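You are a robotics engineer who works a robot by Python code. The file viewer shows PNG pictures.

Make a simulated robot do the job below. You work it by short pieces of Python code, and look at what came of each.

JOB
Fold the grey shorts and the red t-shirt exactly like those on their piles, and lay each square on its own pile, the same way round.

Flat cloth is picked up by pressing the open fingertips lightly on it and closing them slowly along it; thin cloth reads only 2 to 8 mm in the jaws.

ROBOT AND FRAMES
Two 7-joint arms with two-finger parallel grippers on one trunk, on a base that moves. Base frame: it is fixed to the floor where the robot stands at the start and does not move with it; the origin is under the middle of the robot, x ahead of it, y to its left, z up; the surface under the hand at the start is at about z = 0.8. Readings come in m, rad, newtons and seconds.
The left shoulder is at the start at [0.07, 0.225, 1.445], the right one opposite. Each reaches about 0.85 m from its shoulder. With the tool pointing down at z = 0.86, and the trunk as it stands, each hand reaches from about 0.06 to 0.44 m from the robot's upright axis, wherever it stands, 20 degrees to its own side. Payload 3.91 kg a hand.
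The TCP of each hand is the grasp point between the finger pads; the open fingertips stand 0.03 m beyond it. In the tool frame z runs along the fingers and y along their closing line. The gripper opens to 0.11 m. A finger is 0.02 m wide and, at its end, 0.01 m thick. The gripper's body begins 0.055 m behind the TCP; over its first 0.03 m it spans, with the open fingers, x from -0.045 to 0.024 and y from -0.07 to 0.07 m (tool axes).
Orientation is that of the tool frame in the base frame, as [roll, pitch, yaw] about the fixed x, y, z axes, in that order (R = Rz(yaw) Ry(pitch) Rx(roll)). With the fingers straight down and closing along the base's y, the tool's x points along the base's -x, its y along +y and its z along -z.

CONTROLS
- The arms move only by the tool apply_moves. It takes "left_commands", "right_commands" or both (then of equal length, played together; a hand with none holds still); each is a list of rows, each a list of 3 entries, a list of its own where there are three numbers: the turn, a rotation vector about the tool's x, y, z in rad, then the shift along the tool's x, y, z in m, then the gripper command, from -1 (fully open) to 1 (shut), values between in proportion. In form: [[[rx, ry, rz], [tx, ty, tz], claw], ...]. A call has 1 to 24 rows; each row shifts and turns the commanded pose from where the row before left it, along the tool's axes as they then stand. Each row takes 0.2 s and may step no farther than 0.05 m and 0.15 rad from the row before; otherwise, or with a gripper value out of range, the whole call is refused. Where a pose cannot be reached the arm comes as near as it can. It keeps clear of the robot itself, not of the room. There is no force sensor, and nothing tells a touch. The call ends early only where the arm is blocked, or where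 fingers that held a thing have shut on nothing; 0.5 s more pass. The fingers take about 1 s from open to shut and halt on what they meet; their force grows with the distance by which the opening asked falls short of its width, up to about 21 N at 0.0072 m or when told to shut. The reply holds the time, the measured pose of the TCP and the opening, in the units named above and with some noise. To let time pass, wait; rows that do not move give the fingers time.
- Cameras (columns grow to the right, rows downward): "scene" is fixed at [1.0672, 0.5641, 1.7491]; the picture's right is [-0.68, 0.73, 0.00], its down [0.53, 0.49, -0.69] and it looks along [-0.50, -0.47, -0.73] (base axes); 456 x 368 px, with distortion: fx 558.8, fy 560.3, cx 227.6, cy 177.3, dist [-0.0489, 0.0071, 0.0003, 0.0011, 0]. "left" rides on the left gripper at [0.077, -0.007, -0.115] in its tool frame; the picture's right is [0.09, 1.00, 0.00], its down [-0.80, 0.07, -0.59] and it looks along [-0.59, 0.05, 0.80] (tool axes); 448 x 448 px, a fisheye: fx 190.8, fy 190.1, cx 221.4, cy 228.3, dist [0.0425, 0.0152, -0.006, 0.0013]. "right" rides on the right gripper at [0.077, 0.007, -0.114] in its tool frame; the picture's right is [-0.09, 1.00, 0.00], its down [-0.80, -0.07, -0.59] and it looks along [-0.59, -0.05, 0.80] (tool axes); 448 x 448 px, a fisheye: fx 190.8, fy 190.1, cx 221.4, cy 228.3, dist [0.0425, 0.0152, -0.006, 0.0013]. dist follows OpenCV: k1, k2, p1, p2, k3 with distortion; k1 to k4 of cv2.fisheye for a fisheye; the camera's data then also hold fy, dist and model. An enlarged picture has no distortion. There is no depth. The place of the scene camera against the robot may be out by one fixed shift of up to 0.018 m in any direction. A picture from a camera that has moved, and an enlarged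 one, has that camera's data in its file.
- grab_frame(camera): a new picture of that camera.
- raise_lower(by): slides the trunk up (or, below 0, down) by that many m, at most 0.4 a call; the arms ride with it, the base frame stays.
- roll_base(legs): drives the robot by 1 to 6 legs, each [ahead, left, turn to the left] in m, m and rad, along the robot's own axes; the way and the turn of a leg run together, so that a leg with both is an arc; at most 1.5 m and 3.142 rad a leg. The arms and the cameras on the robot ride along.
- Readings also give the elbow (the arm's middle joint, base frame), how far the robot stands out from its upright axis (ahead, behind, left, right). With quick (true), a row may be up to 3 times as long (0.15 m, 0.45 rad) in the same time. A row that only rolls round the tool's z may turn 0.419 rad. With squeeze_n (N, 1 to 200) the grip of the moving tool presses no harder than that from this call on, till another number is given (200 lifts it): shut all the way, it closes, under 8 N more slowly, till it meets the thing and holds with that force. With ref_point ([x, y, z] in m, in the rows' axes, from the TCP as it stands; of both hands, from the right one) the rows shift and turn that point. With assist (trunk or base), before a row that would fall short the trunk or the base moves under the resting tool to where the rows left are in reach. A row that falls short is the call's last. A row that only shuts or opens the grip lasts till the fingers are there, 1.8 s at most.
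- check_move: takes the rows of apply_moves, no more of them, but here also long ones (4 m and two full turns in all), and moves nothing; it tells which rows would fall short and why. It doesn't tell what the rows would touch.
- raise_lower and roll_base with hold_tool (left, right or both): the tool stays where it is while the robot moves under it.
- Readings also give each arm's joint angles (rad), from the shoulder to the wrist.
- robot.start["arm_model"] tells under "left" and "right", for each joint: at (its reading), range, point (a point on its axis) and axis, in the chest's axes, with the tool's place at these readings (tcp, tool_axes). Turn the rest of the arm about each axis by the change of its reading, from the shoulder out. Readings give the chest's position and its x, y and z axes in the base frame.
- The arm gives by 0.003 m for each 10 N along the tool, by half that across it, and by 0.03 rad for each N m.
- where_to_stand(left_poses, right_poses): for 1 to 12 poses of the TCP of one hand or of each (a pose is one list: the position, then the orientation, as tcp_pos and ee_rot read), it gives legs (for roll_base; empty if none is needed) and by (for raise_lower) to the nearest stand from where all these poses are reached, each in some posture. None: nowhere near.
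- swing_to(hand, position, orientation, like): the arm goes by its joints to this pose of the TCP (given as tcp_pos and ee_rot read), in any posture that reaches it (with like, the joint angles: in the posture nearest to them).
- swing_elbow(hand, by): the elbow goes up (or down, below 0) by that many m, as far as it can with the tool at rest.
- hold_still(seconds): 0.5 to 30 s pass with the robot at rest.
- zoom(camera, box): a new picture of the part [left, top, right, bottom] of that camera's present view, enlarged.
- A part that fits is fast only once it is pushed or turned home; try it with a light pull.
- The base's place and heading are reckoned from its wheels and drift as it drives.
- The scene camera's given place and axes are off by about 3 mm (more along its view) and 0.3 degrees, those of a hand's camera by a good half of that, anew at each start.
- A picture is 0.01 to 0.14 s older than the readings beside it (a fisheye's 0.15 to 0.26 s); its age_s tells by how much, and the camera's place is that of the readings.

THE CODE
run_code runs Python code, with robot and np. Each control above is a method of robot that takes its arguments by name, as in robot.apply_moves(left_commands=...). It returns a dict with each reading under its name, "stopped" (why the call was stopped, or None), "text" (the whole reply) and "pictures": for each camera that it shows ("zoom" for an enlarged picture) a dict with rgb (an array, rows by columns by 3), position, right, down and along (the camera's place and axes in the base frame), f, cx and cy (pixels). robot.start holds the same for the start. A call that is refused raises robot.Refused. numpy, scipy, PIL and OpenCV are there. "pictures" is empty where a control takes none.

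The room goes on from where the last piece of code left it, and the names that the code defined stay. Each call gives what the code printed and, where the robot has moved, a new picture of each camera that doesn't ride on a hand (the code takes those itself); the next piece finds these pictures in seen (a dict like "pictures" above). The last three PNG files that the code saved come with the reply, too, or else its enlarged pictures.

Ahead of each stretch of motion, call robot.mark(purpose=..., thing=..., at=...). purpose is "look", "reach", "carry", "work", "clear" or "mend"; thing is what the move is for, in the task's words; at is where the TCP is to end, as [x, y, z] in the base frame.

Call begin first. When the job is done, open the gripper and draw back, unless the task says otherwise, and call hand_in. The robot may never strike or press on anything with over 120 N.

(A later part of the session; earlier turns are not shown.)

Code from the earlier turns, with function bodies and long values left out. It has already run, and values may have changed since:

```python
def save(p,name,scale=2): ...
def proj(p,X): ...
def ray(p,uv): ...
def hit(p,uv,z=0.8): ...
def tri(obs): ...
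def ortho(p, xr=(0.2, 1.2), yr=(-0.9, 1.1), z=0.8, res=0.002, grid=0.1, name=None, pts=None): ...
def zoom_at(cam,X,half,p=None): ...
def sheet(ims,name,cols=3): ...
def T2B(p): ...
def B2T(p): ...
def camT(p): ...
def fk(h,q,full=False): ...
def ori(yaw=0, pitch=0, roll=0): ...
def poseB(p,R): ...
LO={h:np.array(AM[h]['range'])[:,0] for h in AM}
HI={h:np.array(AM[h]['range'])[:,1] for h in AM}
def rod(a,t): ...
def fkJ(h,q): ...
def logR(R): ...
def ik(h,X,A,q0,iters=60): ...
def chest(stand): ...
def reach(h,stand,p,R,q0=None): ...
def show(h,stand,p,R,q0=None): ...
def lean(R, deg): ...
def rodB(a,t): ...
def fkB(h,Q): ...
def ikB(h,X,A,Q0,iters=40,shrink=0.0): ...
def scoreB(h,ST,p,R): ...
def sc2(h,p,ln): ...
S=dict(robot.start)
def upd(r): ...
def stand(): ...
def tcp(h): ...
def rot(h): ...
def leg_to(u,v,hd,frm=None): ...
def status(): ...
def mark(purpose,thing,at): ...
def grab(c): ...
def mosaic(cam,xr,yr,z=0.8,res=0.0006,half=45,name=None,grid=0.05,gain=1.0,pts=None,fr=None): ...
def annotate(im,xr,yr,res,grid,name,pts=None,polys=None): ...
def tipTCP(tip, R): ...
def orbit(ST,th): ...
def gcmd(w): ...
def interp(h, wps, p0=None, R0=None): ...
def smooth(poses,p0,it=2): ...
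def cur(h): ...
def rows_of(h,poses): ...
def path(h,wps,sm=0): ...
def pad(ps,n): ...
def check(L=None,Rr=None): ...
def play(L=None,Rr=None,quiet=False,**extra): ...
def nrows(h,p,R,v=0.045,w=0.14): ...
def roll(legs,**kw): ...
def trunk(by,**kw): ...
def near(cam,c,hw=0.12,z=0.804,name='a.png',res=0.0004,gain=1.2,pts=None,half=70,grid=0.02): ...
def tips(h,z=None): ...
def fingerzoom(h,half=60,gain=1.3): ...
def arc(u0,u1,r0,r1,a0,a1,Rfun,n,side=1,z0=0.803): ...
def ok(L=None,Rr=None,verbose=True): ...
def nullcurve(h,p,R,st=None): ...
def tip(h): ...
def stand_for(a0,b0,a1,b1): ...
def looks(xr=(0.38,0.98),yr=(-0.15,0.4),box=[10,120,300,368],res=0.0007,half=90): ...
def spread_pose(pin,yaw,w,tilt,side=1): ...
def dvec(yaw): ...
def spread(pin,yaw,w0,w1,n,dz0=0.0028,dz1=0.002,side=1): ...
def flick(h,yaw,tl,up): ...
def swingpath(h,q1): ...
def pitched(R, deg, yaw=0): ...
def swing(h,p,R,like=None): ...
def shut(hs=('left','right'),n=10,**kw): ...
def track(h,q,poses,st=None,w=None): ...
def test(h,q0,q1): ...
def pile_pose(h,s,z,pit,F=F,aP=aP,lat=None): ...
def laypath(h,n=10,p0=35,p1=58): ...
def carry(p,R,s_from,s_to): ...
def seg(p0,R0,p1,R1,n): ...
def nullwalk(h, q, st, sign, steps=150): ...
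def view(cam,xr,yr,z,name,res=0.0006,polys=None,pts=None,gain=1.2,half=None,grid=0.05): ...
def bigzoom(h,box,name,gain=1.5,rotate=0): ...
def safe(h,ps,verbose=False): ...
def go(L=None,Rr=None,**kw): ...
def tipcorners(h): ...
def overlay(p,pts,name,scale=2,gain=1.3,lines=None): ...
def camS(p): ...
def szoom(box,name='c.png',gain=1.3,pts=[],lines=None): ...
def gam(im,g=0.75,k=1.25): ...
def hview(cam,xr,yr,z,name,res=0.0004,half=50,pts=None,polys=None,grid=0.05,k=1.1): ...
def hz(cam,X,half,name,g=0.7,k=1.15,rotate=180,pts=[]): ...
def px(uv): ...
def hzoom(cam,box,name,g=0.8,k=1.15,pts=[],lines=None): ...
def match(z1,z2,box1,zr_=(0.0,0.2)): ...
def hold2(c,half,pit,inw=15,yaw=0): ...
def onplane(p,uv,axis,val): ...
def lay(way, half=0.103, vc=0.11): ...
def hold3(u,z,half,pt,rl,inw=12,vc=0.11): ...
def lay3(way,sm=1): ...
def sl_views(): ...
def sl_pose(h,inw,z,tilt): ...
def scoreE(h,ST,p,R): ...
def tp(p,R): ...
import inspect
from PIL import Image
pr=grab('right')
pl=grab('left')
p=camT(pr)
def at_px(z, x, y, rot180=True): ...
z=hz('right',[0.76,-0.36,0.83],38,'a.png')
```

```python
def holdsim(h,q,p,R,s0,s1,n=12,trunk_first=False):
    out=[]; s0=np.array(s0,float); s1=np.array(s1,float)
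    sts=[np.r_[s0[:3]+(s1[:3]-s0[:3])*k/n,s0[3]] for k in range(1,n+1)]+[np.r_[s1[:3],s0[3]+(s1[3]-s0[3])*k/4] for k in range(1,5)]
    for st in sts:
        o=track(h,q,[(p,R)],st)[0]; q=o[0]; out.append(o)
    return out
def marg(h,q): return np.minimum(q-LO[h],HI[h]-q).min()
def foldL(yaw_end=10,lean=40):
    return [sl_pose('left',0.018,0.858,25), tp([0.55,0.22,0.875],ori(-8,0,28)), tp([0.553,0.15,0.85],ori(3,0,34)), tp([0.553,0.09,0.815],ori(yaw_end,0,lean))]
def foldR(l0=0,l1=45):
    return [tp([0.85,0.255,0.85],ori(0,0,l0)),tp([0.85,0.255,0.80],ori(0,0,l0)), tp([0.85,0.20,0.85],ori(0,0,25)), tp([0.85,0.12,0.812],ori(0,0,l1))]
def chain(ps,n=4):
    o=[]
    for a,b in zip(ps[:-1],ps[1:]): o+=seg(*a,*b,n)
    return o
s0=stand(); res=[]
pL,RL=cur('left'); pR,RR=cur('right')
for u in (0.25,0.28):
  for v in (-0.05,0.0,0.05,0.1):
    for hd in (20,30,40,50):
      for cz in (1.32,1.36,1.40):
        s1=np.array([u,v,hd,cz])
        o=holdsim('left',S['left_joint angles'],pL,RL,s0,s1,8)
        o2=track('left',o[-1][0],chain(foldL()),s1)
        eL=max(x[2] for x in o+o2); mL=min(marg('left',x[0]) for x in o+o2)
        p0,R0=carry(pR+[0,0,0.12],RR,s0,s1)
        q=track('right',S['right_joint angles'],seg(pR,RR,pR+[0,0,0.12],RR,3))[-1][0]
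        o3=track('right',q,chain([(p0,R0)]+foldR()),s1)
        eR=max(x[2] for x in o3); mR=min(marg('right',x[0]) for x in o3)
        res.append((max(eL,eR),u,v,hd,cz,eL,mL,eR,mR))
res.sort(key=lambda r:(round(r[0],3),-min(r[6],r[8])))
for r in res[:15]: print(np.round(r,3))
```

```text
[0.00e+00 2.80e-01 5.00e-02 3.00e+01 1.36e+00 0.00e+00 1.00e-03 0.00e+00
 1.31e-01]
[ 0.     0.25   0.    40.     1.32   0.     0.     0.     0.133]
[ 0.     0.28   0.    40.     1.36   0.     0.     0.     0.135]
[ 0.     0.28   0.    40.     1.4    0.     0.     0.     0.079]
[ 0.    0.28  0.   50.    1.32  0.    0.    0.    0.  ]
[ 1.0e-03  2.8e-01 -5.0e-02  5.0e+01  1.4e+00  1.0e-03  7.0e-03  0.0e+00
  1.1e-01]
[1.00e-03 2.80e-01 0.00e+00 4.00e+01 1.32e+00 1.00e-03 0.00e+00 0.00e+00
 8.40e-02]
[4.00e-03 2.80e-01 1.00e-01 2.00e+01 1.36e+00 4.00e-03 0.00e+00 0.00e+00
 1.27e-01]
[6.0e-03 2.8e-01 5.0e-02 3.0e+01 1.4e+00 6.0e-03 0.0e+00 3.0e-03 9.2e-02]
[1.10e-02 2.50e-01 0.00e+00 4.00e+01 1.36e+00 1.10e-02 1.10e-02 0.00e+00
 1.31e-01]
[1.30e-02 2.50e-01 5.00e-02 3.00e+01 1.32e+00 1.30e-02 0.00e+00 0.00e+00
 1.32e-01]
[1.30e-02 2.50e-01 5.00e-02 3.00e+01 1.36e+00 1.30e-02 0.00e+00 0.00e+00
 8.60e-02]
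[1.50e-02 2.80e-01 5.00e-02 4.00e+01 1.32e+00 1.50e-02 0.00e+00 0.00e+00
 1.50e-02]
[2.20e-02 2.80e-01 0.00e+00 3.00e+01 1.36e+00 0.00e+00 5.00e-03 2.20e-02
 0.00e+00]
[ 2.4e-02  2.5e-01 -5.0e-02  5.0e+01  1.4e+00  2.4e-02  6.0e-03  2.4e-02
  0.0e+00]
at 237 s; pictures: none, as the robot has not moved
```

```python
np.set_printoptions(suppress=True,precision=3,linewidth=160)
def armpts(h,q,st):
    c,Rc=chest(st); x,a,J,pts=fkJ(h,q); P=np.vstack([pts[1],pts[3],pts[5],x-0.07*a[:,2]])@Rc.T+c
    return np.vstack([P[i]+(P[i+1]-P[i])*np.linspace(0,1,8)[:,None] for i in range(3)])
def armgap(qL,qR,st):
    A=armpts('left',qL,st); B=armpts('right',qR,st); return np.linalg.norm(A[:,None]-B[None],axis=2).min()
for s1 in ([0.28,0.0,40,1.38],[0.275,0.02,36,1.37]):
    s1=np.array(s1); print(s1)
    o=holdsim('left',S['left_joint angles'],pL,RL,s0,s1,8)
    for x in o[::2]+o[-1:]: print('hold',x[0],x[1],'%.3f'%x[2])
    o2=track('left',o[-1][0],chain(foldL()),s1)
    p0,R0=carry(pR+[0,0,0.12],RR,s0,s1)
    q=track('right',S['right_joint angles'],seg(pR,RR,pR+[0,0,0.12],RR,3))[-1][0]
    o3=track('right',q,chain([(p0,R0)]+foldR()),s1)
    for a,b in zip(o2,o3[4:]): print(a[0],'%.3f'%a[2],b[0],b[1],'%.3f'%b[2],'gap %.2f'%armgap(a[0],b[0],s1))
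```

```text
[ 0.28  0.   40.    1.38]
hold [ 0.72   0.261 -1.325  1.12  -1.223 -1.125  1.772] [0.347 0.404 1.224] 0.000
hold [ 0.712  0.232 -1.414  1.202 -1.202 -1.154  1.722] [0.34  0.403 1.221] 0.000
hold [ 0.721  0.223 -1.516  1.287 -1.16  -1.163  1.652] [0.33  0.399 1.22 ] 0.000
hold [ 0.753  0.228 -1.633  1.37  -1.093 -1.148  1.562] [0.319 0.391 1.225] 0.000
hold [ 0.767  0.245 -1.639  1.45  -1.139 -1.163  1.55 ] [0.308 0.386 1.214] 0.000
hold [ 0.729  0.25  -1.511  1.513 -1.358 -1.226  1.66 ] [0.303 0.383 1.177] 0.000
hold [ 0.581  0.249 -1.289  1.541 -1.466 -1.374  1.588] [0.279 0.364 1.137] 0.000
[ 0.383  0.177 -1.062  1.531 -1.441 -1.599  1.437] 0.000 [ 0.743  0.069 -0.255  0.587 -0.716 -1.229  1.529] [ 0.652 -0.003  1.174] 0.000 gap 0.23
[ 0.299  0.104 -0.974  1.508 -1.44  -1.728  1.423] 0.000 [ 0.761  0.062 -0.282  0.521 -0.667 -1.18   1.492] [0.653 0.001 1.177] 0.000 gap 0.22
[ 0.248  0.047 -0.935  1.492 -1.398 -1.82   1.41 ] 0.000 [ 0.786  0.05  -0.304  0.443 -0.611 -1.129  1.446] [0.654 0.007 1.182] 0.000 gap 0.20
[ 0.216 -0.001 -0.923  1.474 -1.347 -1.892  1.411] 0.000 [ 0.819  0.029 -0.317  0.341 -0.541 -1.073  1.383] [0.655 0.016 1.19 ] 0.000 gap 0.19
[ 0.232 -0.041 -0.984  1.406 -1.296 -1.916  1.472] 0.000 [ 0.669  0.144 -0.295  0.644 -0.791 -1.048  1.594] [ 0.653 -0.031  1.159] 0.000 gap 0.18
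[ 0.249 -0.086 -1.042  1.33  -1.244 -1.933  1.529] 0.000 [ 0.549  0.211 -0.215  0.846 -0.91  -1.     1.661] [ 0.644 -0.066  1.14 ] 0.000 gap 0.18
[ 0.266 -0.136 -1.097  1.245 -1.189 -1.941  1.583] 0.000 [ 0.447  0.259 -0.13   0.993 -0.995 -0.927  1.692] [ 0.633 -0.095  1.127] 0.000 gap 0.17
[ 0.285 -0.192 -1.151  1.152 -1.13  -1.94   1.631] 0.000 [ 0.358  0.295 -0.047  1.106 -1.061 -0.835  1.703] [ 0.623 -0.12   1.118] 0.000 gap 0.17
[ 0.31  -0.247 -1.213  1.048 -1.079 -1.917  1.671] 0.000 [ 0.278  0.329  0.004  1.131 -1.051 -0.707  1.644] [ 0.612 -0.143  1.113] 0.000 gap 0.16
[ 0.334 -0.311 -1.275  0.933 -1.019 -1.883  1.7  ] 0.000 [ 0.212  0.355  0.058  1.126 -1.048 -0.577  1.576] [ 0.604 -0.161  1.11 ] 0.000 gap 0.16
[ 0.354 -0.378 -1.347  0.815 -0.922 -1.838  1.691] 0.000 [ 0.162  0.376  0.11   1.089 -1.056 -0.443  1.501] [ 0.597 -0.175  1.109] 0.000 gap 0.16
[ 0.346 -0.378 -1.506  0.822 -0.409 -1.806  1.313] 0.000 [ 0.134  0.396  0.155  1.016 -1.076 -0.307  1.416] [ 0.595 -0.185  1.11 ] 0.000 gap 0.16
[ 0.275  0.02  36.     1.37 ]
hold [ 0.717  0.262 -1.32   1.12  -1.228 -1.128  1.781] [0.349 0.405 1.224] 0.000
hold [ 0.702  0.235 -1.397  1.203 -1.22  -1.164  1.75 ] [0.345 0.406 1.219] 0.000
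hold [ 0.699  0.226 -1.487  1.289 -1.194 -1.184  1.701] [0.338 0.405 1.217] 0.000
hold [ 0.717  0.233 -1.592  1.375 -1.145 -1.185  1.634] [0.33  0.401 1.219] 0.000
hold [ 0.712  0.251 -1.574  1.461 -1.226 -1.219  1.646] [0.32  0.398 1.201] 0.000
hold [ 0.49   0.247 -1.21   1.537 -1.466 -1.456  1.591] [0.282 0.37  1.132] 0.000
hold [ 0.305  0.213 -0.962  1.605 -1.459 -1.633  1.38 ] [0.25  0.337 1.092] 0.000
[ 0.231  0.137 -0.89   1.587 -1.442 -1.753  1.358] 0.000 [ 0.762  0.035 -0.27   0.585 -0.724 -1.251  1.501] [0.643 0.001 1.167] 0.000 gap 0.22
[ 0.189  0.081 -0.865  1.572 -1.392 -1.838  1.346] 0.000 [ 0.779  0.029 -0.297  0.522 -0.676 -1.202  1.465] [0.644 0.005 1.171] 0.000 gap 0.21
[ 0.164  0.033 -0.861  1.554 -1.34  -1.906  1.35 ] 0.000 [ 0.801  0.018 -0.32   0.447 -0.621 -1.151  1.421] [0.645 0.011 1.176] 0.000 gap 0.19
[ 0.149 -0.011 -0.867  1.531 -1.288 -1.964  1.366] 0.000 [ 0.831 -0.002 -0.333  0.351 -0.554 -1.096  1.361] [0.646 0.019 1.183] 0.000 gap 0.18
[ 0.171 -0.049 -0.93   1.458 -1.241 -1.986  1.435] 0.000 [ 0.688  0.11  -0.299  0.642 -0.799 -1.077  1.556] [ 0.642 -0.026  1.152] 0.000 gap 0.17
[ 0.204 -0.078 -1.011  1.391 -1.142 -1.985  1.465] 0.000 [ 0.575  0.174 -0.214  0.836 -0.926 -1.034  1.621] [ 0.633 -0.059  1.133] 0.000 gap 0.17
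[ 0.232 -0.118 -1.082  1.314 -1.052 -1.983  1.495] 0.000 [ 0.48   0.218 -0.124  0.977 -1.021 -0.967  1.652] [ 0.622 -0.085  1.12 ] 0.000 gap 0.16
[ 0.255 -0.171 -1.139  1.223 -0.981 -1.979  1.533] 0.000 [ 0.399  0.252 -0.036  1.083 -1.098 -0.881  1.664] [ 0.611 -0.107  1.11 ] 0.000 gap 0.15
[ 0.28  -0.225 -1.193  1.119 -0.935 -1.962  1.574] 0.000 [ 0.325  0.287  0.016  1.105 -1.096 -0.757  1.605] [ 0.601 -0.128  1.104] 0.000 gap 0.15
[ 0.303 -0.289 -1.246  1.003 -0.885 -1.935  1.607] 0.000 [ 0.265  0.316  0.072  1.097 -1.1   -0.631  1.536] [ 0.593 -0.145  1.101] 0.000 gap 0.14
[ 0.326 -0.362 -1.301  0.871 -0.826 -1.897  1.63 ] 0.000 [ 0.221  0.34   0.126  1.056 -1.113 -0.504  1.459] [ 0.587 -0.159  1.1  ] 0.000 gap 0.14
[ 0.337 -0.401 -1.421  0.804 -0.518 -1.85   1.432] 0.000 [ 0.199  0.365  0.173  0.978 -1.136 -0.374  1.372] [ 0.586 -0.17   1.101] 0.000 gap 0.14
at 237 s; pictures: none, as the robot has not moved
```

```python
s1=np.array([0.28,0.01,39,1.385])
# where the right hand should wait (as it will stand after the drive): short of and above the left hem corner
pw,Rw=tp([0.76,0.16,0.90],ori(10,0,0))
pr0,Rr0=carry(pw,Rw,s1,stand()); print(pr0, Rr0)
a=sl_pose('right',0.008,0.83,12); b=sl_pose('right',0.0,0.8085,0); c=sl_pose('right',0.0,0.85,0)
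Rr=path('right',[(*a,None,2),(*b,None,3),(None,None,gcmd(0.03),3),(None,None,None,1),(*c,gcmd(0.036),2),(pr0,Rr0,gcmd(0.036),8)])
mark('clear','red t-shirt',pr0)
go(None,Rr); status()
```

```text
[ 0.553 -0.072  0.987] [[-0.875  0.484  0.   ]
 [ 0.484  0.875  0.   ]
 [ 0.     0.    -1.   ]]
right 19 rows; max turn 0.120 step 0.021
every row is in reach
right off [-0.    -0.001 -0.001] ang 0.007 open 0.0364
t 251.4 stand [0.085 0.113 0.035 1.441]
  left [0.542 0.259 0.885] z [ 0.16  0.39 -0.91] y [0.34 0.84 0.42] open 0.0078 q [ 0.71  0.29 -1.27  1.12 -1.26 -1.13  1.83] elb [0.35 0.41 1.22]
  right [ 0.552 -0.073  0.986] z [ 0.  0. -1.] y [0.49 0.87 0.  ] open 0.0364 q [ 0.81  0.64 -1.09  1.47 -1.46 -0.58  2.73] elb [ 0.34 -0.28  1.27]
at 251 s; pictures: scene
```

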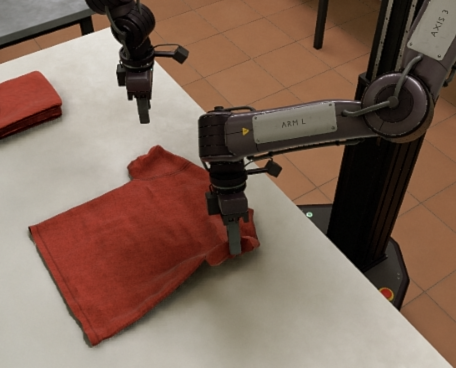

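```python
status()
hview('scene',(0.38,0.98),(-0.25,0.45),0.803,'top.png',res=0.0007)
hview('right',(0.38,0.98),(-0.25,0.45),0.803,'r.png',res=0.0007)
```

```text
t 251.4 stand [0.085 0.113 0.035 1.441]
  left [0.542 0.259 0.885] z [ 0.16  0.39 -0.91] y [0.34 0.84 0.42] open 0.0078 q [ 0.71  0.29 -1.27  1.12 -1.26 -1.13  1.83] elb [0.35 0.41 1.22]
  right [ 0.552 -0.073  0.986] z [ 0.  0. -1.] y [0.49 0.87 0.  ] open 0.0364 q [ 0.81  0.64 -1.09  1.47 -1.46 -0.58  2.73] elb [ 0.34 -0.28  1.27]
at 251 s; pictures: top.png, r.png
```

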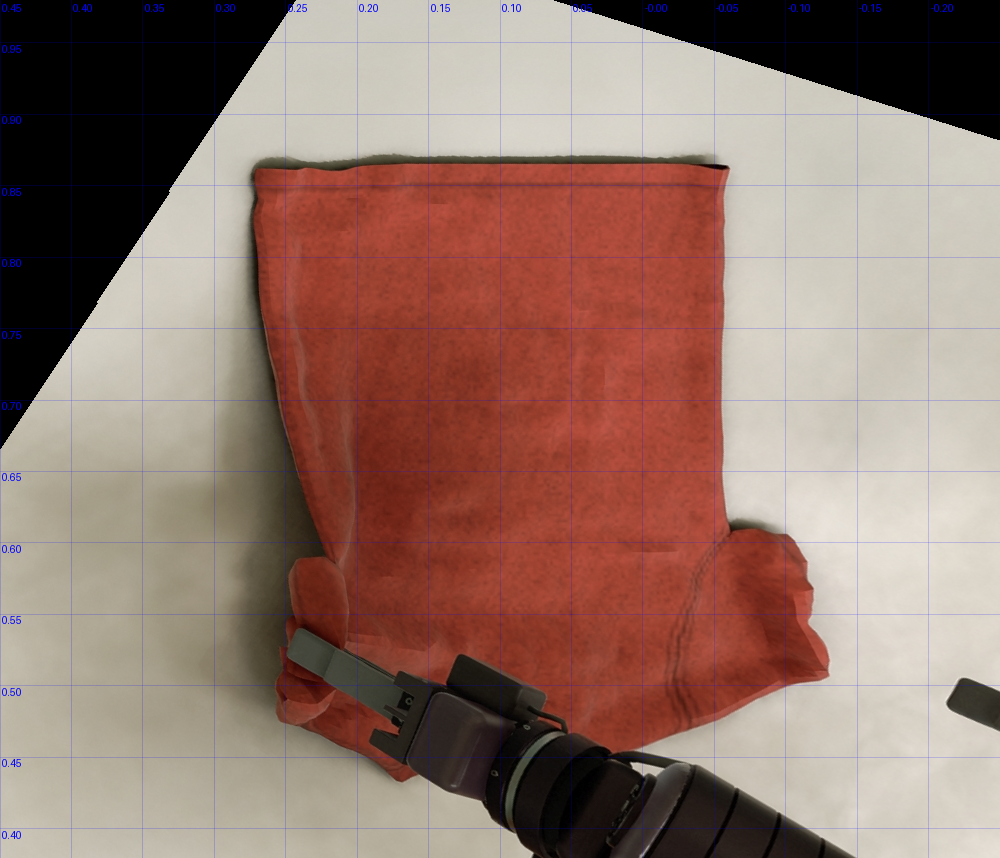

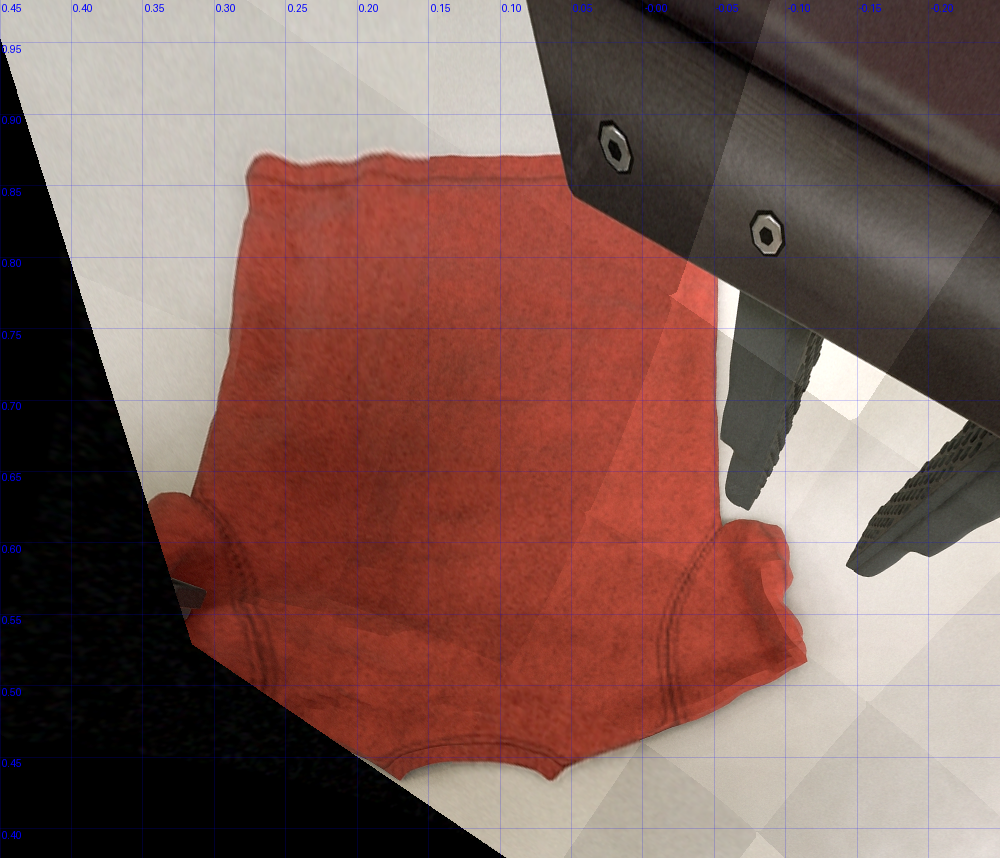

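```python
mark('reach','red t-shirt',pw)
r=roll([leg_to(0.278,0.01,39)],hold_tool='left'); print(r['stopped']); print(r['text'][:600]); status()
```

```text
None
clock: 257.6
left_tcp_pos: [0.5911, 0.1254, 0.8856]
left_ee_rot: [2.702, 0.0, 2.524]
left_opening: 0.0078
left_joint angles: [0.74, 0.227, -1.67, 1.429, -1.089, -1.19, 1.553]
left_elbow: [0.402, 0.306, 1.222]
right_tcp_pos: [0.7788, -0.0224, 0.9855]
right_ee_rot: [3.138, 0.0, 3.08]
right_opening: 0.0364
right_joint angles: [0.813, 0.635, -1.089, 1.461, -1.463, -0.579, 2.723]
right_elbow: [0.68, -0.295, 1.275]
trunk travel left (down, up): [-0.937, 0.003]
robot x, y, heading: [0.2765, -0.0568, 0.451]
stands out: [0.55, 0.26, 0.34, 0.47]
chest position: [0.2832, -0.0554, 1.4417]
chest axes: [[0.
t 257.6 stand [ 0.282  0.009 39.34   1.442]
  left [0.545 0.26  0.886] z [ 0.16  0.39 -0.9 ] y [0.34 0.84 0.43] open 0.0078 q [ 0.74  0.23 -1.67  1.43 -1.09 -1.19  1.55] elb [0.32 0.39 1.22]
  right [0.762 0.16  0.986] z [-0.  0. -1.] y [-0.17  0.98  0.  ] open 0.0364 q [ 0.81  0.64 -1.09  1.46 -1.46 -0.58  2.72] elb [ 0.73 -0.13  1.27]
at 258 s; pictures: scene
```

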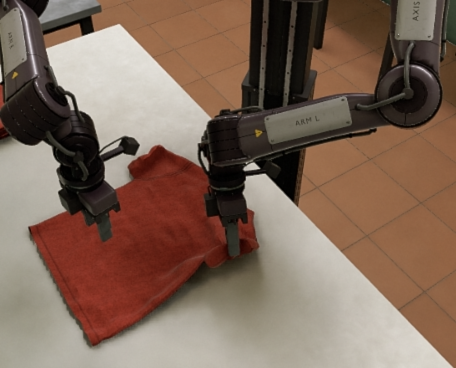

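```python
r=trunk(-0.055,hold_tool='left'); print(r['stopped']); status()
hview('right',(0.70,0.95),(0.05,0.35),0.803,'r.png',res=0.0004)
hview('scene',(0.70,0.95),(0.05,0.35),0.803,'top.png',res=0.0004)
```

```text
None
t 259.9 stand [ 0.282  0.009 39.34   1.388]
  left [0.546 0.26  0.886] z [ 0.16  0.39 -0.9 ] y [0.34 0.84 0.43] open 0.0078 q [ 0.52  0.23 -1.26  1.54 -1.48 -1.44  1.6 ] elb [0.28 0.37 1.13]
  right [0.762 0.16  0.931] z [-0.  0. -1.] y [-0.17  0.98  0.  ] open 0.0364 q [ 0.81  0.63 -1.09  1.46 -1.46 -0.58  2.72] elb [ 0.73 -0.13  1.22]
at 260 s; pictures: scene, r.png, top.png
```

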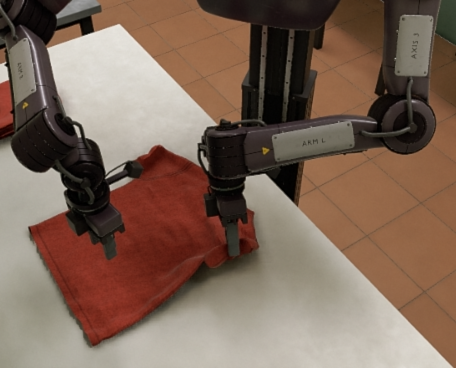

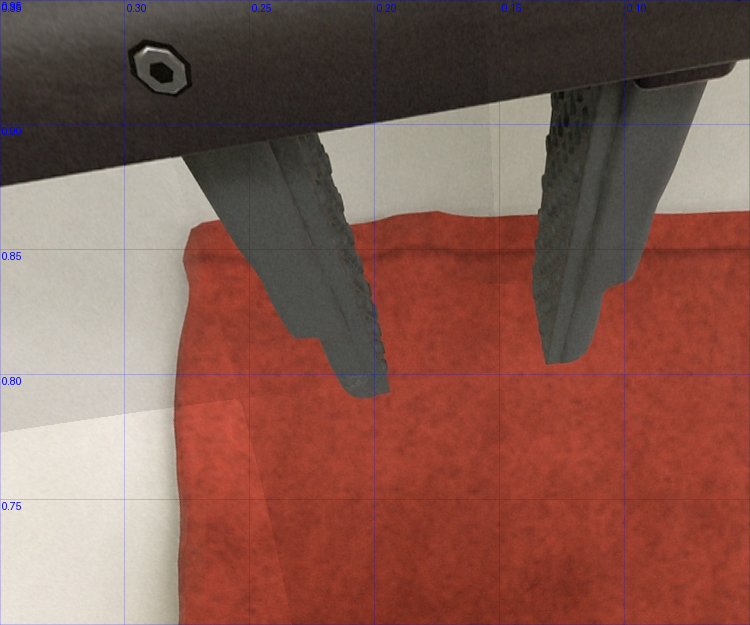

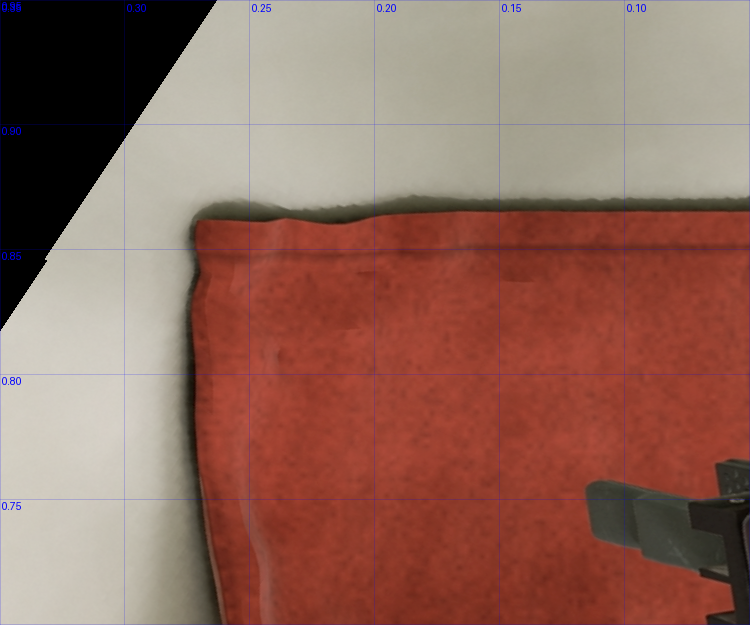

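```python
Rh=ori(0,0,-3); ch=np.array([0.845,0.2615])
Rr=path('right',[(*tp([0.835,0.25,0.845],Rh),gcmd(0.034),5),(*tp([*ch,0.815],Rh),None,2),(*tp([*ch,0.8005],Rh),None,3)])
mark('reach','red t-shirt',Rr[-1][0])
go(None,Rr); status(); print(tip('right'))
save(fingerzoom('right',50),'f.png') if False else None
z=hz('right',[*ch,0.803],45,'a.png'); z=hz('scene',[*ch,0.81],38,'b.png',rotate=0)
```

```text
right 10 rows; max turn 0.037 step 0.026
every row is in reach
right off [0.001 0.002 0.001] ang 0.004 open 0.0333
t 262.5 stand [ 0.282  0.009 39.34   1.387]
  left [0.545 0.26  0.885] z [ 0.16  0.39 -0.9 ] y [0.33 0.84 0.43] open 0.0078 q [ 0.52  0.24 -1.26  1.54 -1.46 -1.44  1.59] elb [0.28 0.36 1.13]
  right [0.846 0.265 0.832] z [-0.   -0.05 -1.  ] y [ 0.    1.   -0.05] open 0.0333 q [ 0.95 -0.03 -0.5   0.12 -0.64 -0.95  1.54] elb [0.67 0.05 1.23]
[0.846 0.263 0.802]
at 263 s; pictures: scene, a.png, b.png
```

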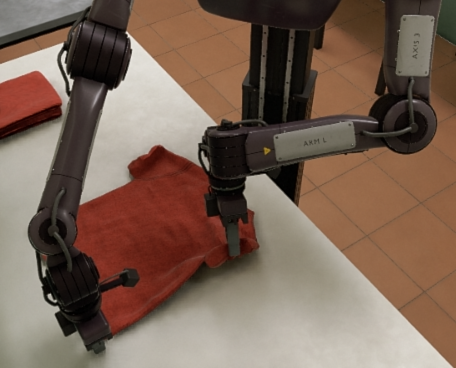

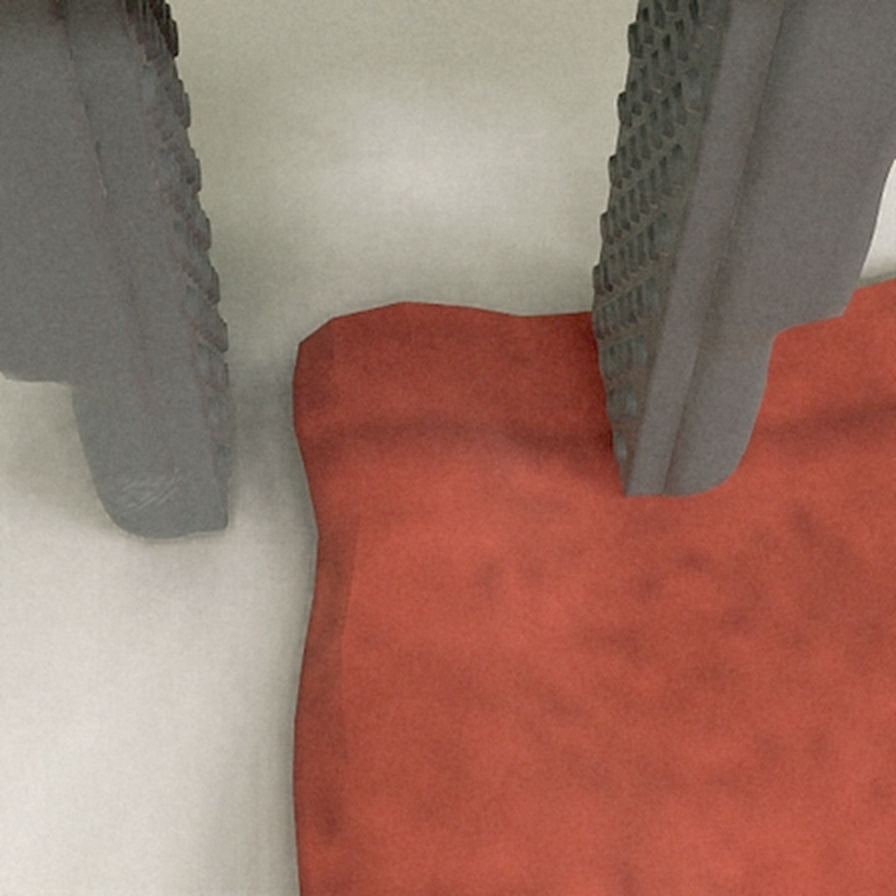

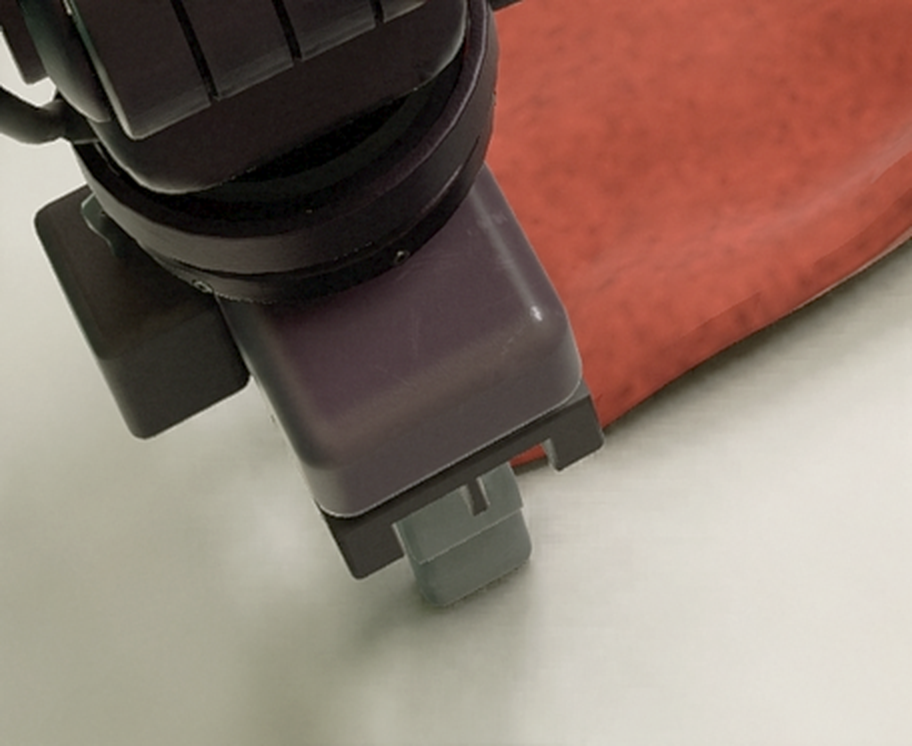

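```python
Rr=path('right',[(None,None,gcmd(0.030),1),(*tp([ch[0],ch[1]-0.011,0.8005],Rh),1.0,7),(None,None,1.0,2)])
go(None,Rr); status(); print(tip('right'))
z=hz('right',[ch[0],ch[1]-0.011,0.81],45,'a.png')
```

```text
right 10 rows; max turn 0.000 step 0.002
every row is in reach
right off [0.001 0.003 0.002] ang 0.004 open 0.0036
t 264.7 stand [ 0.282  0.009 39.34   1.387]
  left [0.545 0.261 0.885] z [ 0.16  0.4  -0.9 ] y [0.34 0.84 0.43] open 0.0078 q [ 0.52  0.23 -1.25  1.54 -1.47 -1.45  1.59] elb [0.28 0.36 1.13]
  right [0.846 0.255 0.833] z [ 0.   -0.05 -1.  ] y [-0.    1.   -0.05] open 0.0036 q [ 0.82  0.05 -0.45  0.37 -0.71 -1.06  1.6 ] elb [0.66 0.02 1.2 ]
[0.846 0.253 0.803]
at 265 s; pictures: scene, a.png
```

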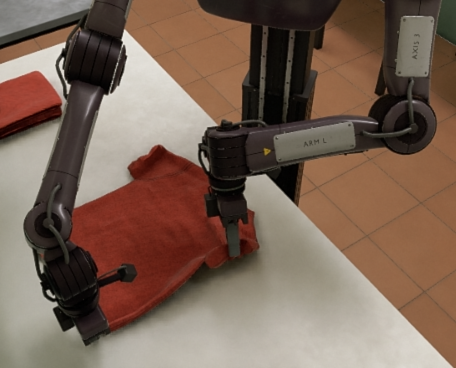

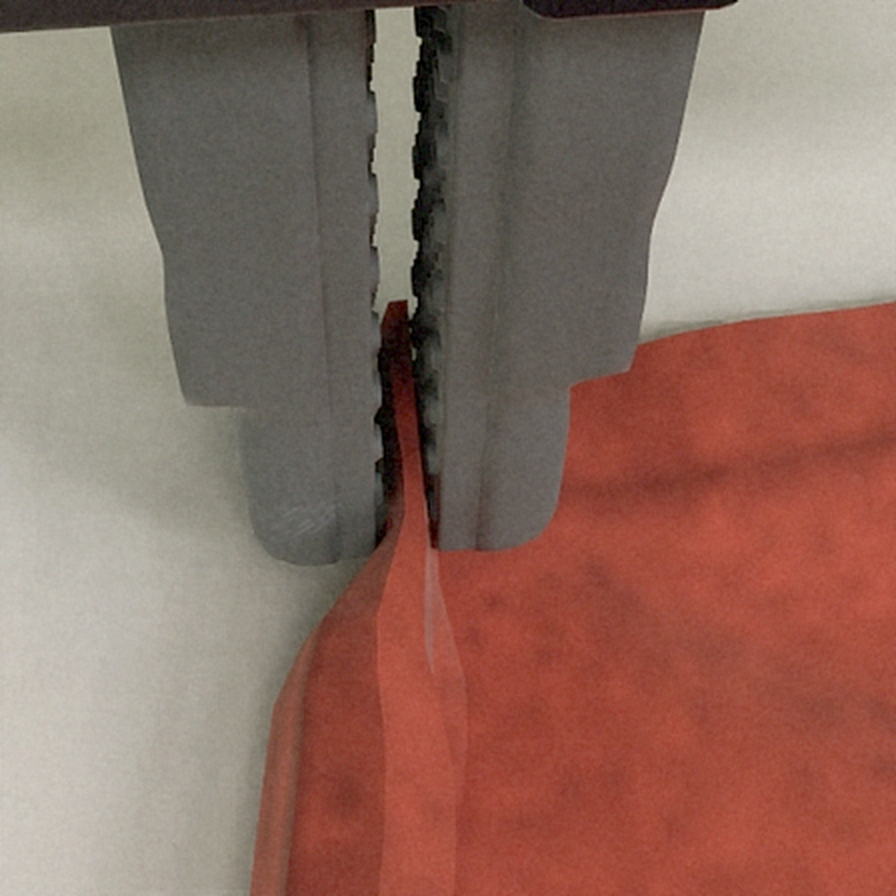

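```python
FL,FR=0.198,0.193
Lw=[(0.549,0.072,0.056,-20,25),(0.550,0.045,0.066,-14,26),(0.552,0.0,0.068,-6,28),(0.554,-0.04,0.052,2,30),(0.555,-0.066,0.030,8,31),(0.555,-0.078,0.018,10,32)]
Rw_=[(0.845,0.044,0.028,0,8),(0.845,0.027,0.042,0,17),(0.845,0.0,0.045,0,27),(0.845,-0.025,0.035,0,36),(0.845,-0.040,0.021,0,42),(0.845,-0.047,0.013,0,44)]
L=path('left',[(*tp([u,FL+d,0.803+h],ori(y,0,r)),None,2) for u,d,h,y,r in Lw],1)
Rr=path('right',[(*tp([u,FR+d,0.803+h],ori(y,0,r)),None,2) for u,d,h,y,r in Rw_],1)
oL=track('left',S['left_joint angles'],L); oR=track('right',S['right_joint angles'],Rr)
print([round(armgap(a[0],b[0],stand()),3) for a,b in zip(oL,oR)]); print(oL[-1],oR[-1])
mark('work','red t-shirt',L[-1][0])
go(L,Rr); status(); print(tip('left'),tip('right'))
hview('scene',(0.38,0.98),(-0.2,0.35),0.805,'top.png',res=0.0006)
```

```text
[np.float64(0.249), np.float64(0.257), np.float64(0.255), np.float64(0.25), np.float64(0.241), np.float64(0.23), np.float64(0.219), np.float64(0.207), np.float64(0.199), np.float64(0.191), np.float64(0.187), np.float64(0.184)]
(array([ 0.346, -0.302, -1.267,  0.912, -0.993, -1.771,  1.728]), array([0.337, 0.205, 1.125]), np.float64(1.0112192429383146e-13)) (array([ 0.156,  0.459, -0.051,  1.05 , -0.979, -0.222,  1.543]), array([ 0.608, -0.187,  1.124]), np.float64(5.517707908259863e-15))
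left 12 rows; max turn 0.072 step 0.023
right 12 rows; max turn 0.096 step 0.018
left hand would fall short: row 11, 12 (row 11: the arm would meet the robot's body; short by 0.011 m and 0.017 rad; no clear posture reaches the last pose from here; it does with the base 0.0 m ahead and -0.1 to the left; it does with the tool turned by [-0.017, -0.227, -0.14] rad about the base axes; with assist the robot looks for a place from which the rows are in reach)
Traceback (most recent call last):
  File "code112", line 9, in <module>
    go(L,Rr); status(); print(tip('left'),tip('right'))
    ~~^^^^^^
  File "code58", line 7, in go
    if not ok(L,Rr): raise RuntimeError('not in reach')
                     ^^^^^^^^^^^^^^^^^^^^^^^^^^^^^^^^^^
RuntimeError: not in reach
at 265 s; pictures: scene
```

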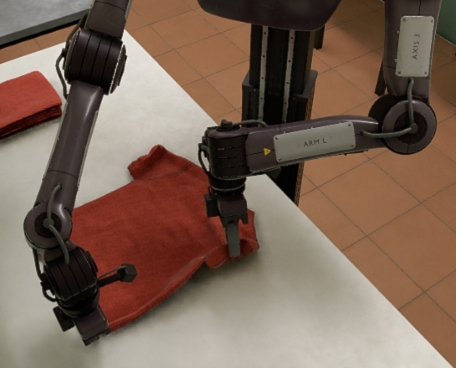

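```python
def mkL(ye,pe,re,last=(-0.088,0.012)):
    W=[(0.549,0.072,0.056),(0.550,0.045,0.066),(0.552,0.0,0.068),(0.554,-0.04,0.052),(0.555,-0.066,0.030),(0.555,*last)]
    fs=[0.05,0.25,0.5,0.75,0.92,1]
    return path('left',[(*tp([u,FL+d,0.803+h],ori(-22+(ye+22)*f,pe*f,25+(re-25)*f)),None,2) for (u,d,h),f in zip(W,fs)],1)
def mkR(last=(-0.055,0.009)):
    W=Rw_[:-1]+[(0.845,*last,0,44)]
    return path('right',[(*tp([u,FR+d,0.803+h],ori(y,0,r)),None,2) for u,d,h,y,r in W],1)
for ye,pe,re in [(10,0,20),(10,-10,25),(10,-10,30),(0,0,25),(20,-10,25),(10,-15,30),(15,-5,20),(10,0,12)]:
    print((ye,pe,re),ok(mkL(ye,pe,re),mkR(),verbose=False))
```

```text
(10, 0, 20) True
(10, -10, 25) False
(10, -10, 30) False
(0, 0, 25) True
(20, -10, 25) False
(10, -15, 30) False
(15, -5, 20) False
(10, 0, 12) True
at 265 s; pictures: scene
```

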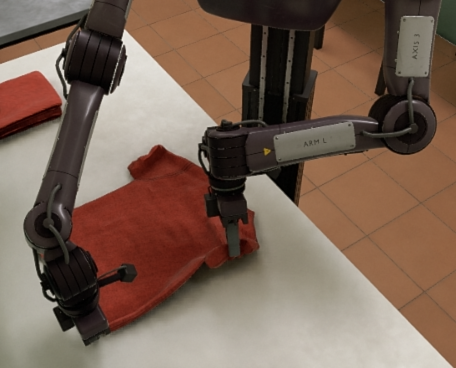

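```python
for c in [(14,8,22),(18,10,22),(18,12,26),(14,5,20)]: print(c,ok(mkL(*c),mkR(),verbose=False))
cands=[c for c in [(18,10,22),(14,8,22),(14,5,20),(10,0,20)] if ok(mkL(*c),mkR(),verbose=False)]
cE=cands[0]; print(cE)
L=mkL(*cE,last=(-0.078,0.018)); Rr=mkR((-0.047,0.013))
mark('work','red t-shirt',L[-1][0])
go(L,Rr); status(); print(tip('left'),tip('right'))
hview('scene',(0.38,0.98),(-0.2,0.35),0.805,'top.png',res=0.0006)
```

```text
(14, 8, 22) True
(18, 10, 22) True
(18, 12, 26) True
(14, 5, 20) True
(18, 10, 22)
left 12 rows; max turn 0.090 step 0.022
right 12 rows; max turn 0.096 step 0.018
every row is in reach
left off [ 0.001 -0.     0.001] ang 0.005 open 0.0075
right off [-0.001 -0.    -0.   ] ang 0.000 open 0.0031
t 268.2 stand [ 0.282  0.009 39.34   1.387]
  left [0.554 0.107 0.849] z [ 0.04  0.41 -0.91] y [-0.35  0.86  0.37] open 0.0075 q [ 0.32 -0.08 -1.35  1.27 -0.78 -1.66  1.76] elb [0.3  0.26 1.11]
  right [0.844 0.125 0.837] z [-0.    0.69 -0.72] y [-0.    0.72  0.69] open 0.0031 q [ 0.12  0.45 -0.02  1.1  -0.98 -0.24  1.54] elb [ 0.6  -0.19  1.12]
[0.556 0.12  0.822] [0.844 0.146 0.816]
at 268 s; pictures: scene, top.png
```

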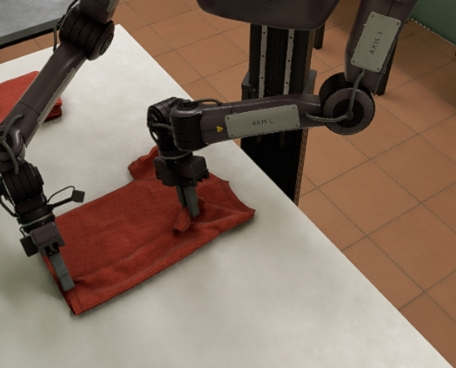

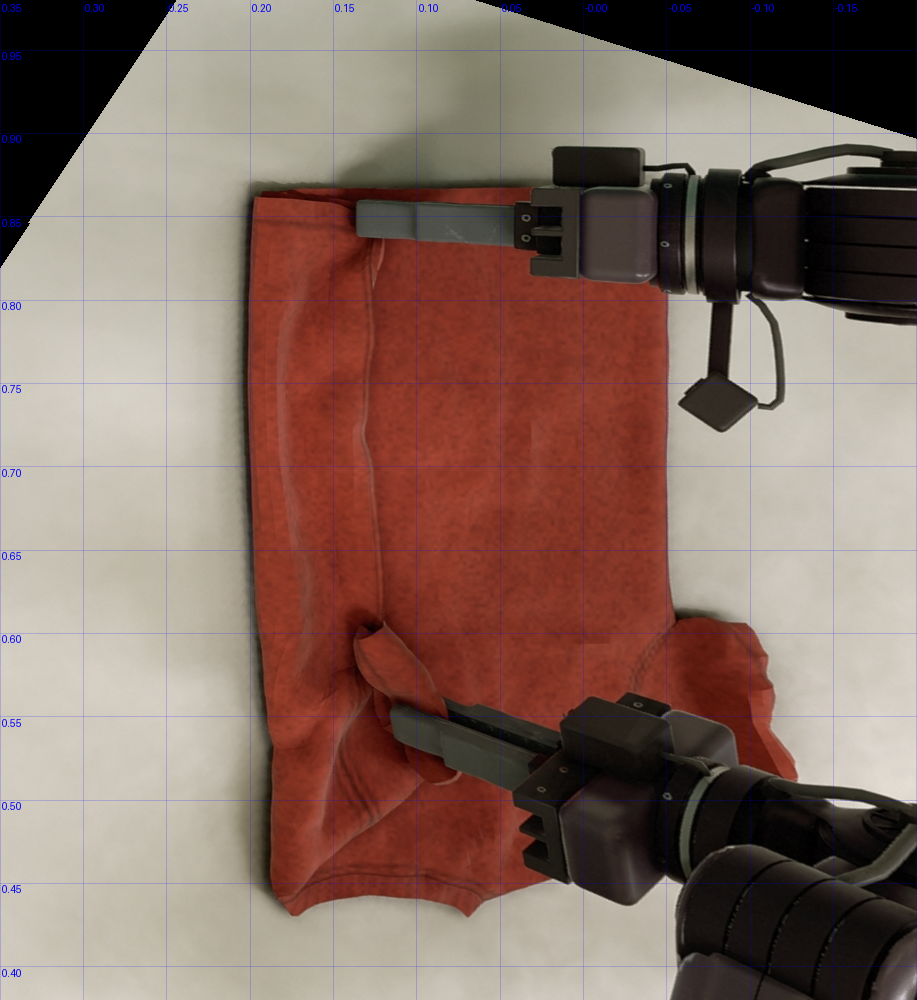

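```python
z=hz('left',[0.52,0.15,0.81],70,'a.png'); z=hz('scene',[0.53,0.15,0.81],45,'b.png',rotate=0)
hview('left',(0.40,0.70),(0.0,0.3),0.806,'l.png',res=0.0004)
```

```text
at 268 s; pictures: a.png, b.png, l.png
```

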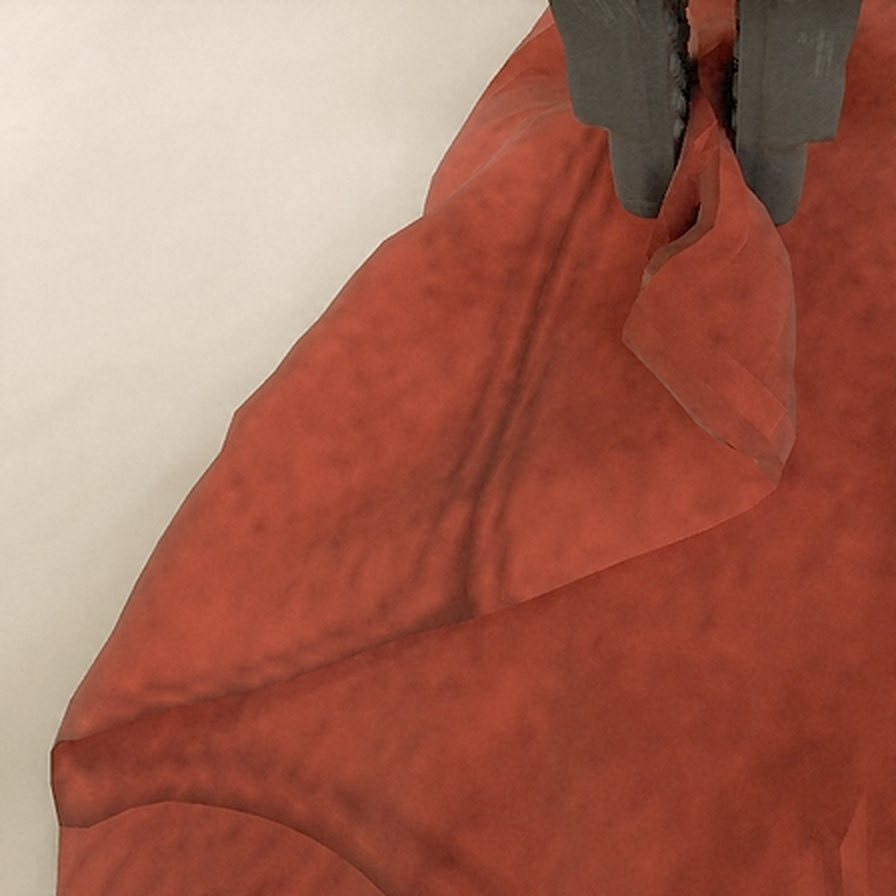

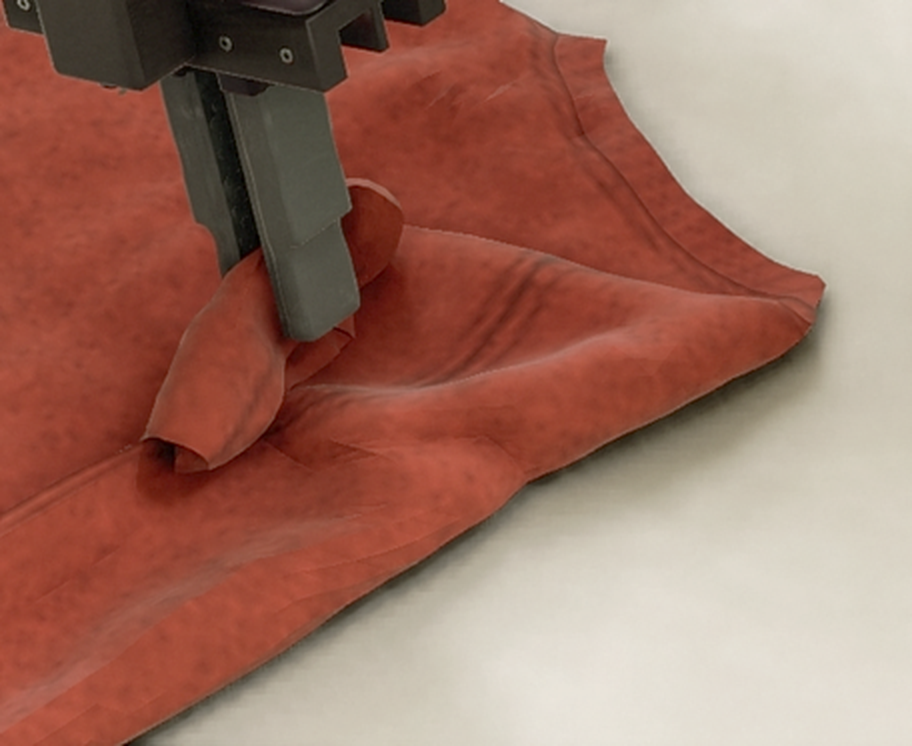

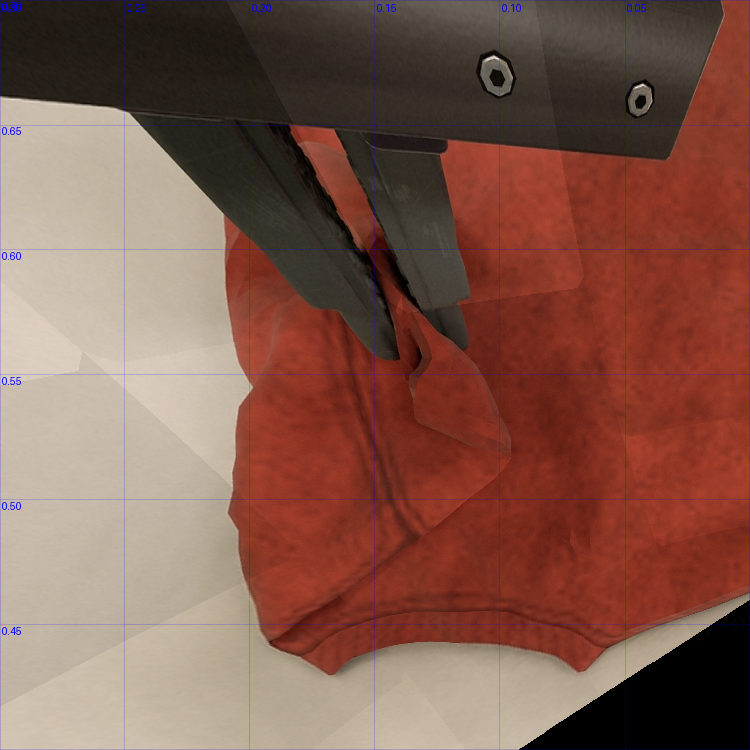

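```python
L=path('left',[(*tp([0.554,0.155,0.852],ori(12,8,18)),None,2),(*tp([0.553,0.20,0.864],ori(5,5,10)),None,2),(*tp([0.553,0.205,0.846],ori(5,5,10)),None,2),(*tp([0.553,0.17,0.835],ori(12,8,20)),None,2),(*tp([0.553,0.143,0.819],ori(18,10,26)),None,2)],1)
Rr=path('right',[(*tp([0.844,0.16,0.828],ori(0,0,42)),None,4),(None,None,None,2),(*tp([0.846,0.143,0.813],ori(0,0,44)),None,4)],1)
mark('mend','red t-shirt',L[-1][0])
go(L,Rr); status(); print(tip('left'),tip('right'))
hview('scene',(0.38,0.98),(-0.2,0.35),0.805,'top.png',res=0.0006)
hview('left',(0.40,0.70),(0.0,0.3),0.806,'l.png',res=0.0004)
z=hz('scene',[0.53,0.15,0.81],45,'b.png',rotate=0)
```

```text
left 10 rows; max turn 0.115 step 0.025
right 10 rows; max turn 0.009 step 0.006
every row is in reach
left off [ 0.    -0.001  0.001] ang 0.005 open 0.0052
right off [-0.001  0.001  0.001] ang 0.005 open 0.0031
t 270.8 stand [ 0.282  0.009 39.34   1.387]
  left [0.553 0.128 0.846] z [ 0.02  0.47 -0.88] y [-0.35  0.83  0.43] open 0.0052 q [ 0.34 -0.06 -1.36  1.26 -0.7  -1.7   1.69] elb [0.3  0.26 1.11]
  right [0.845 0.123 0.835] z [-0.    0.69 -0.72] y [-0.    0.72  0.69] open 0.0031 q [ 0.12  0.45 -0.02  1.09 -0.99 -0.24  1.54] elb [ 0.6  -0.19  1.12]
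[0.553 0.142 0.82 ] [0.845 0.143 0.814]
at 271 s; pictures: scene, top.png, l.png, b.png
```

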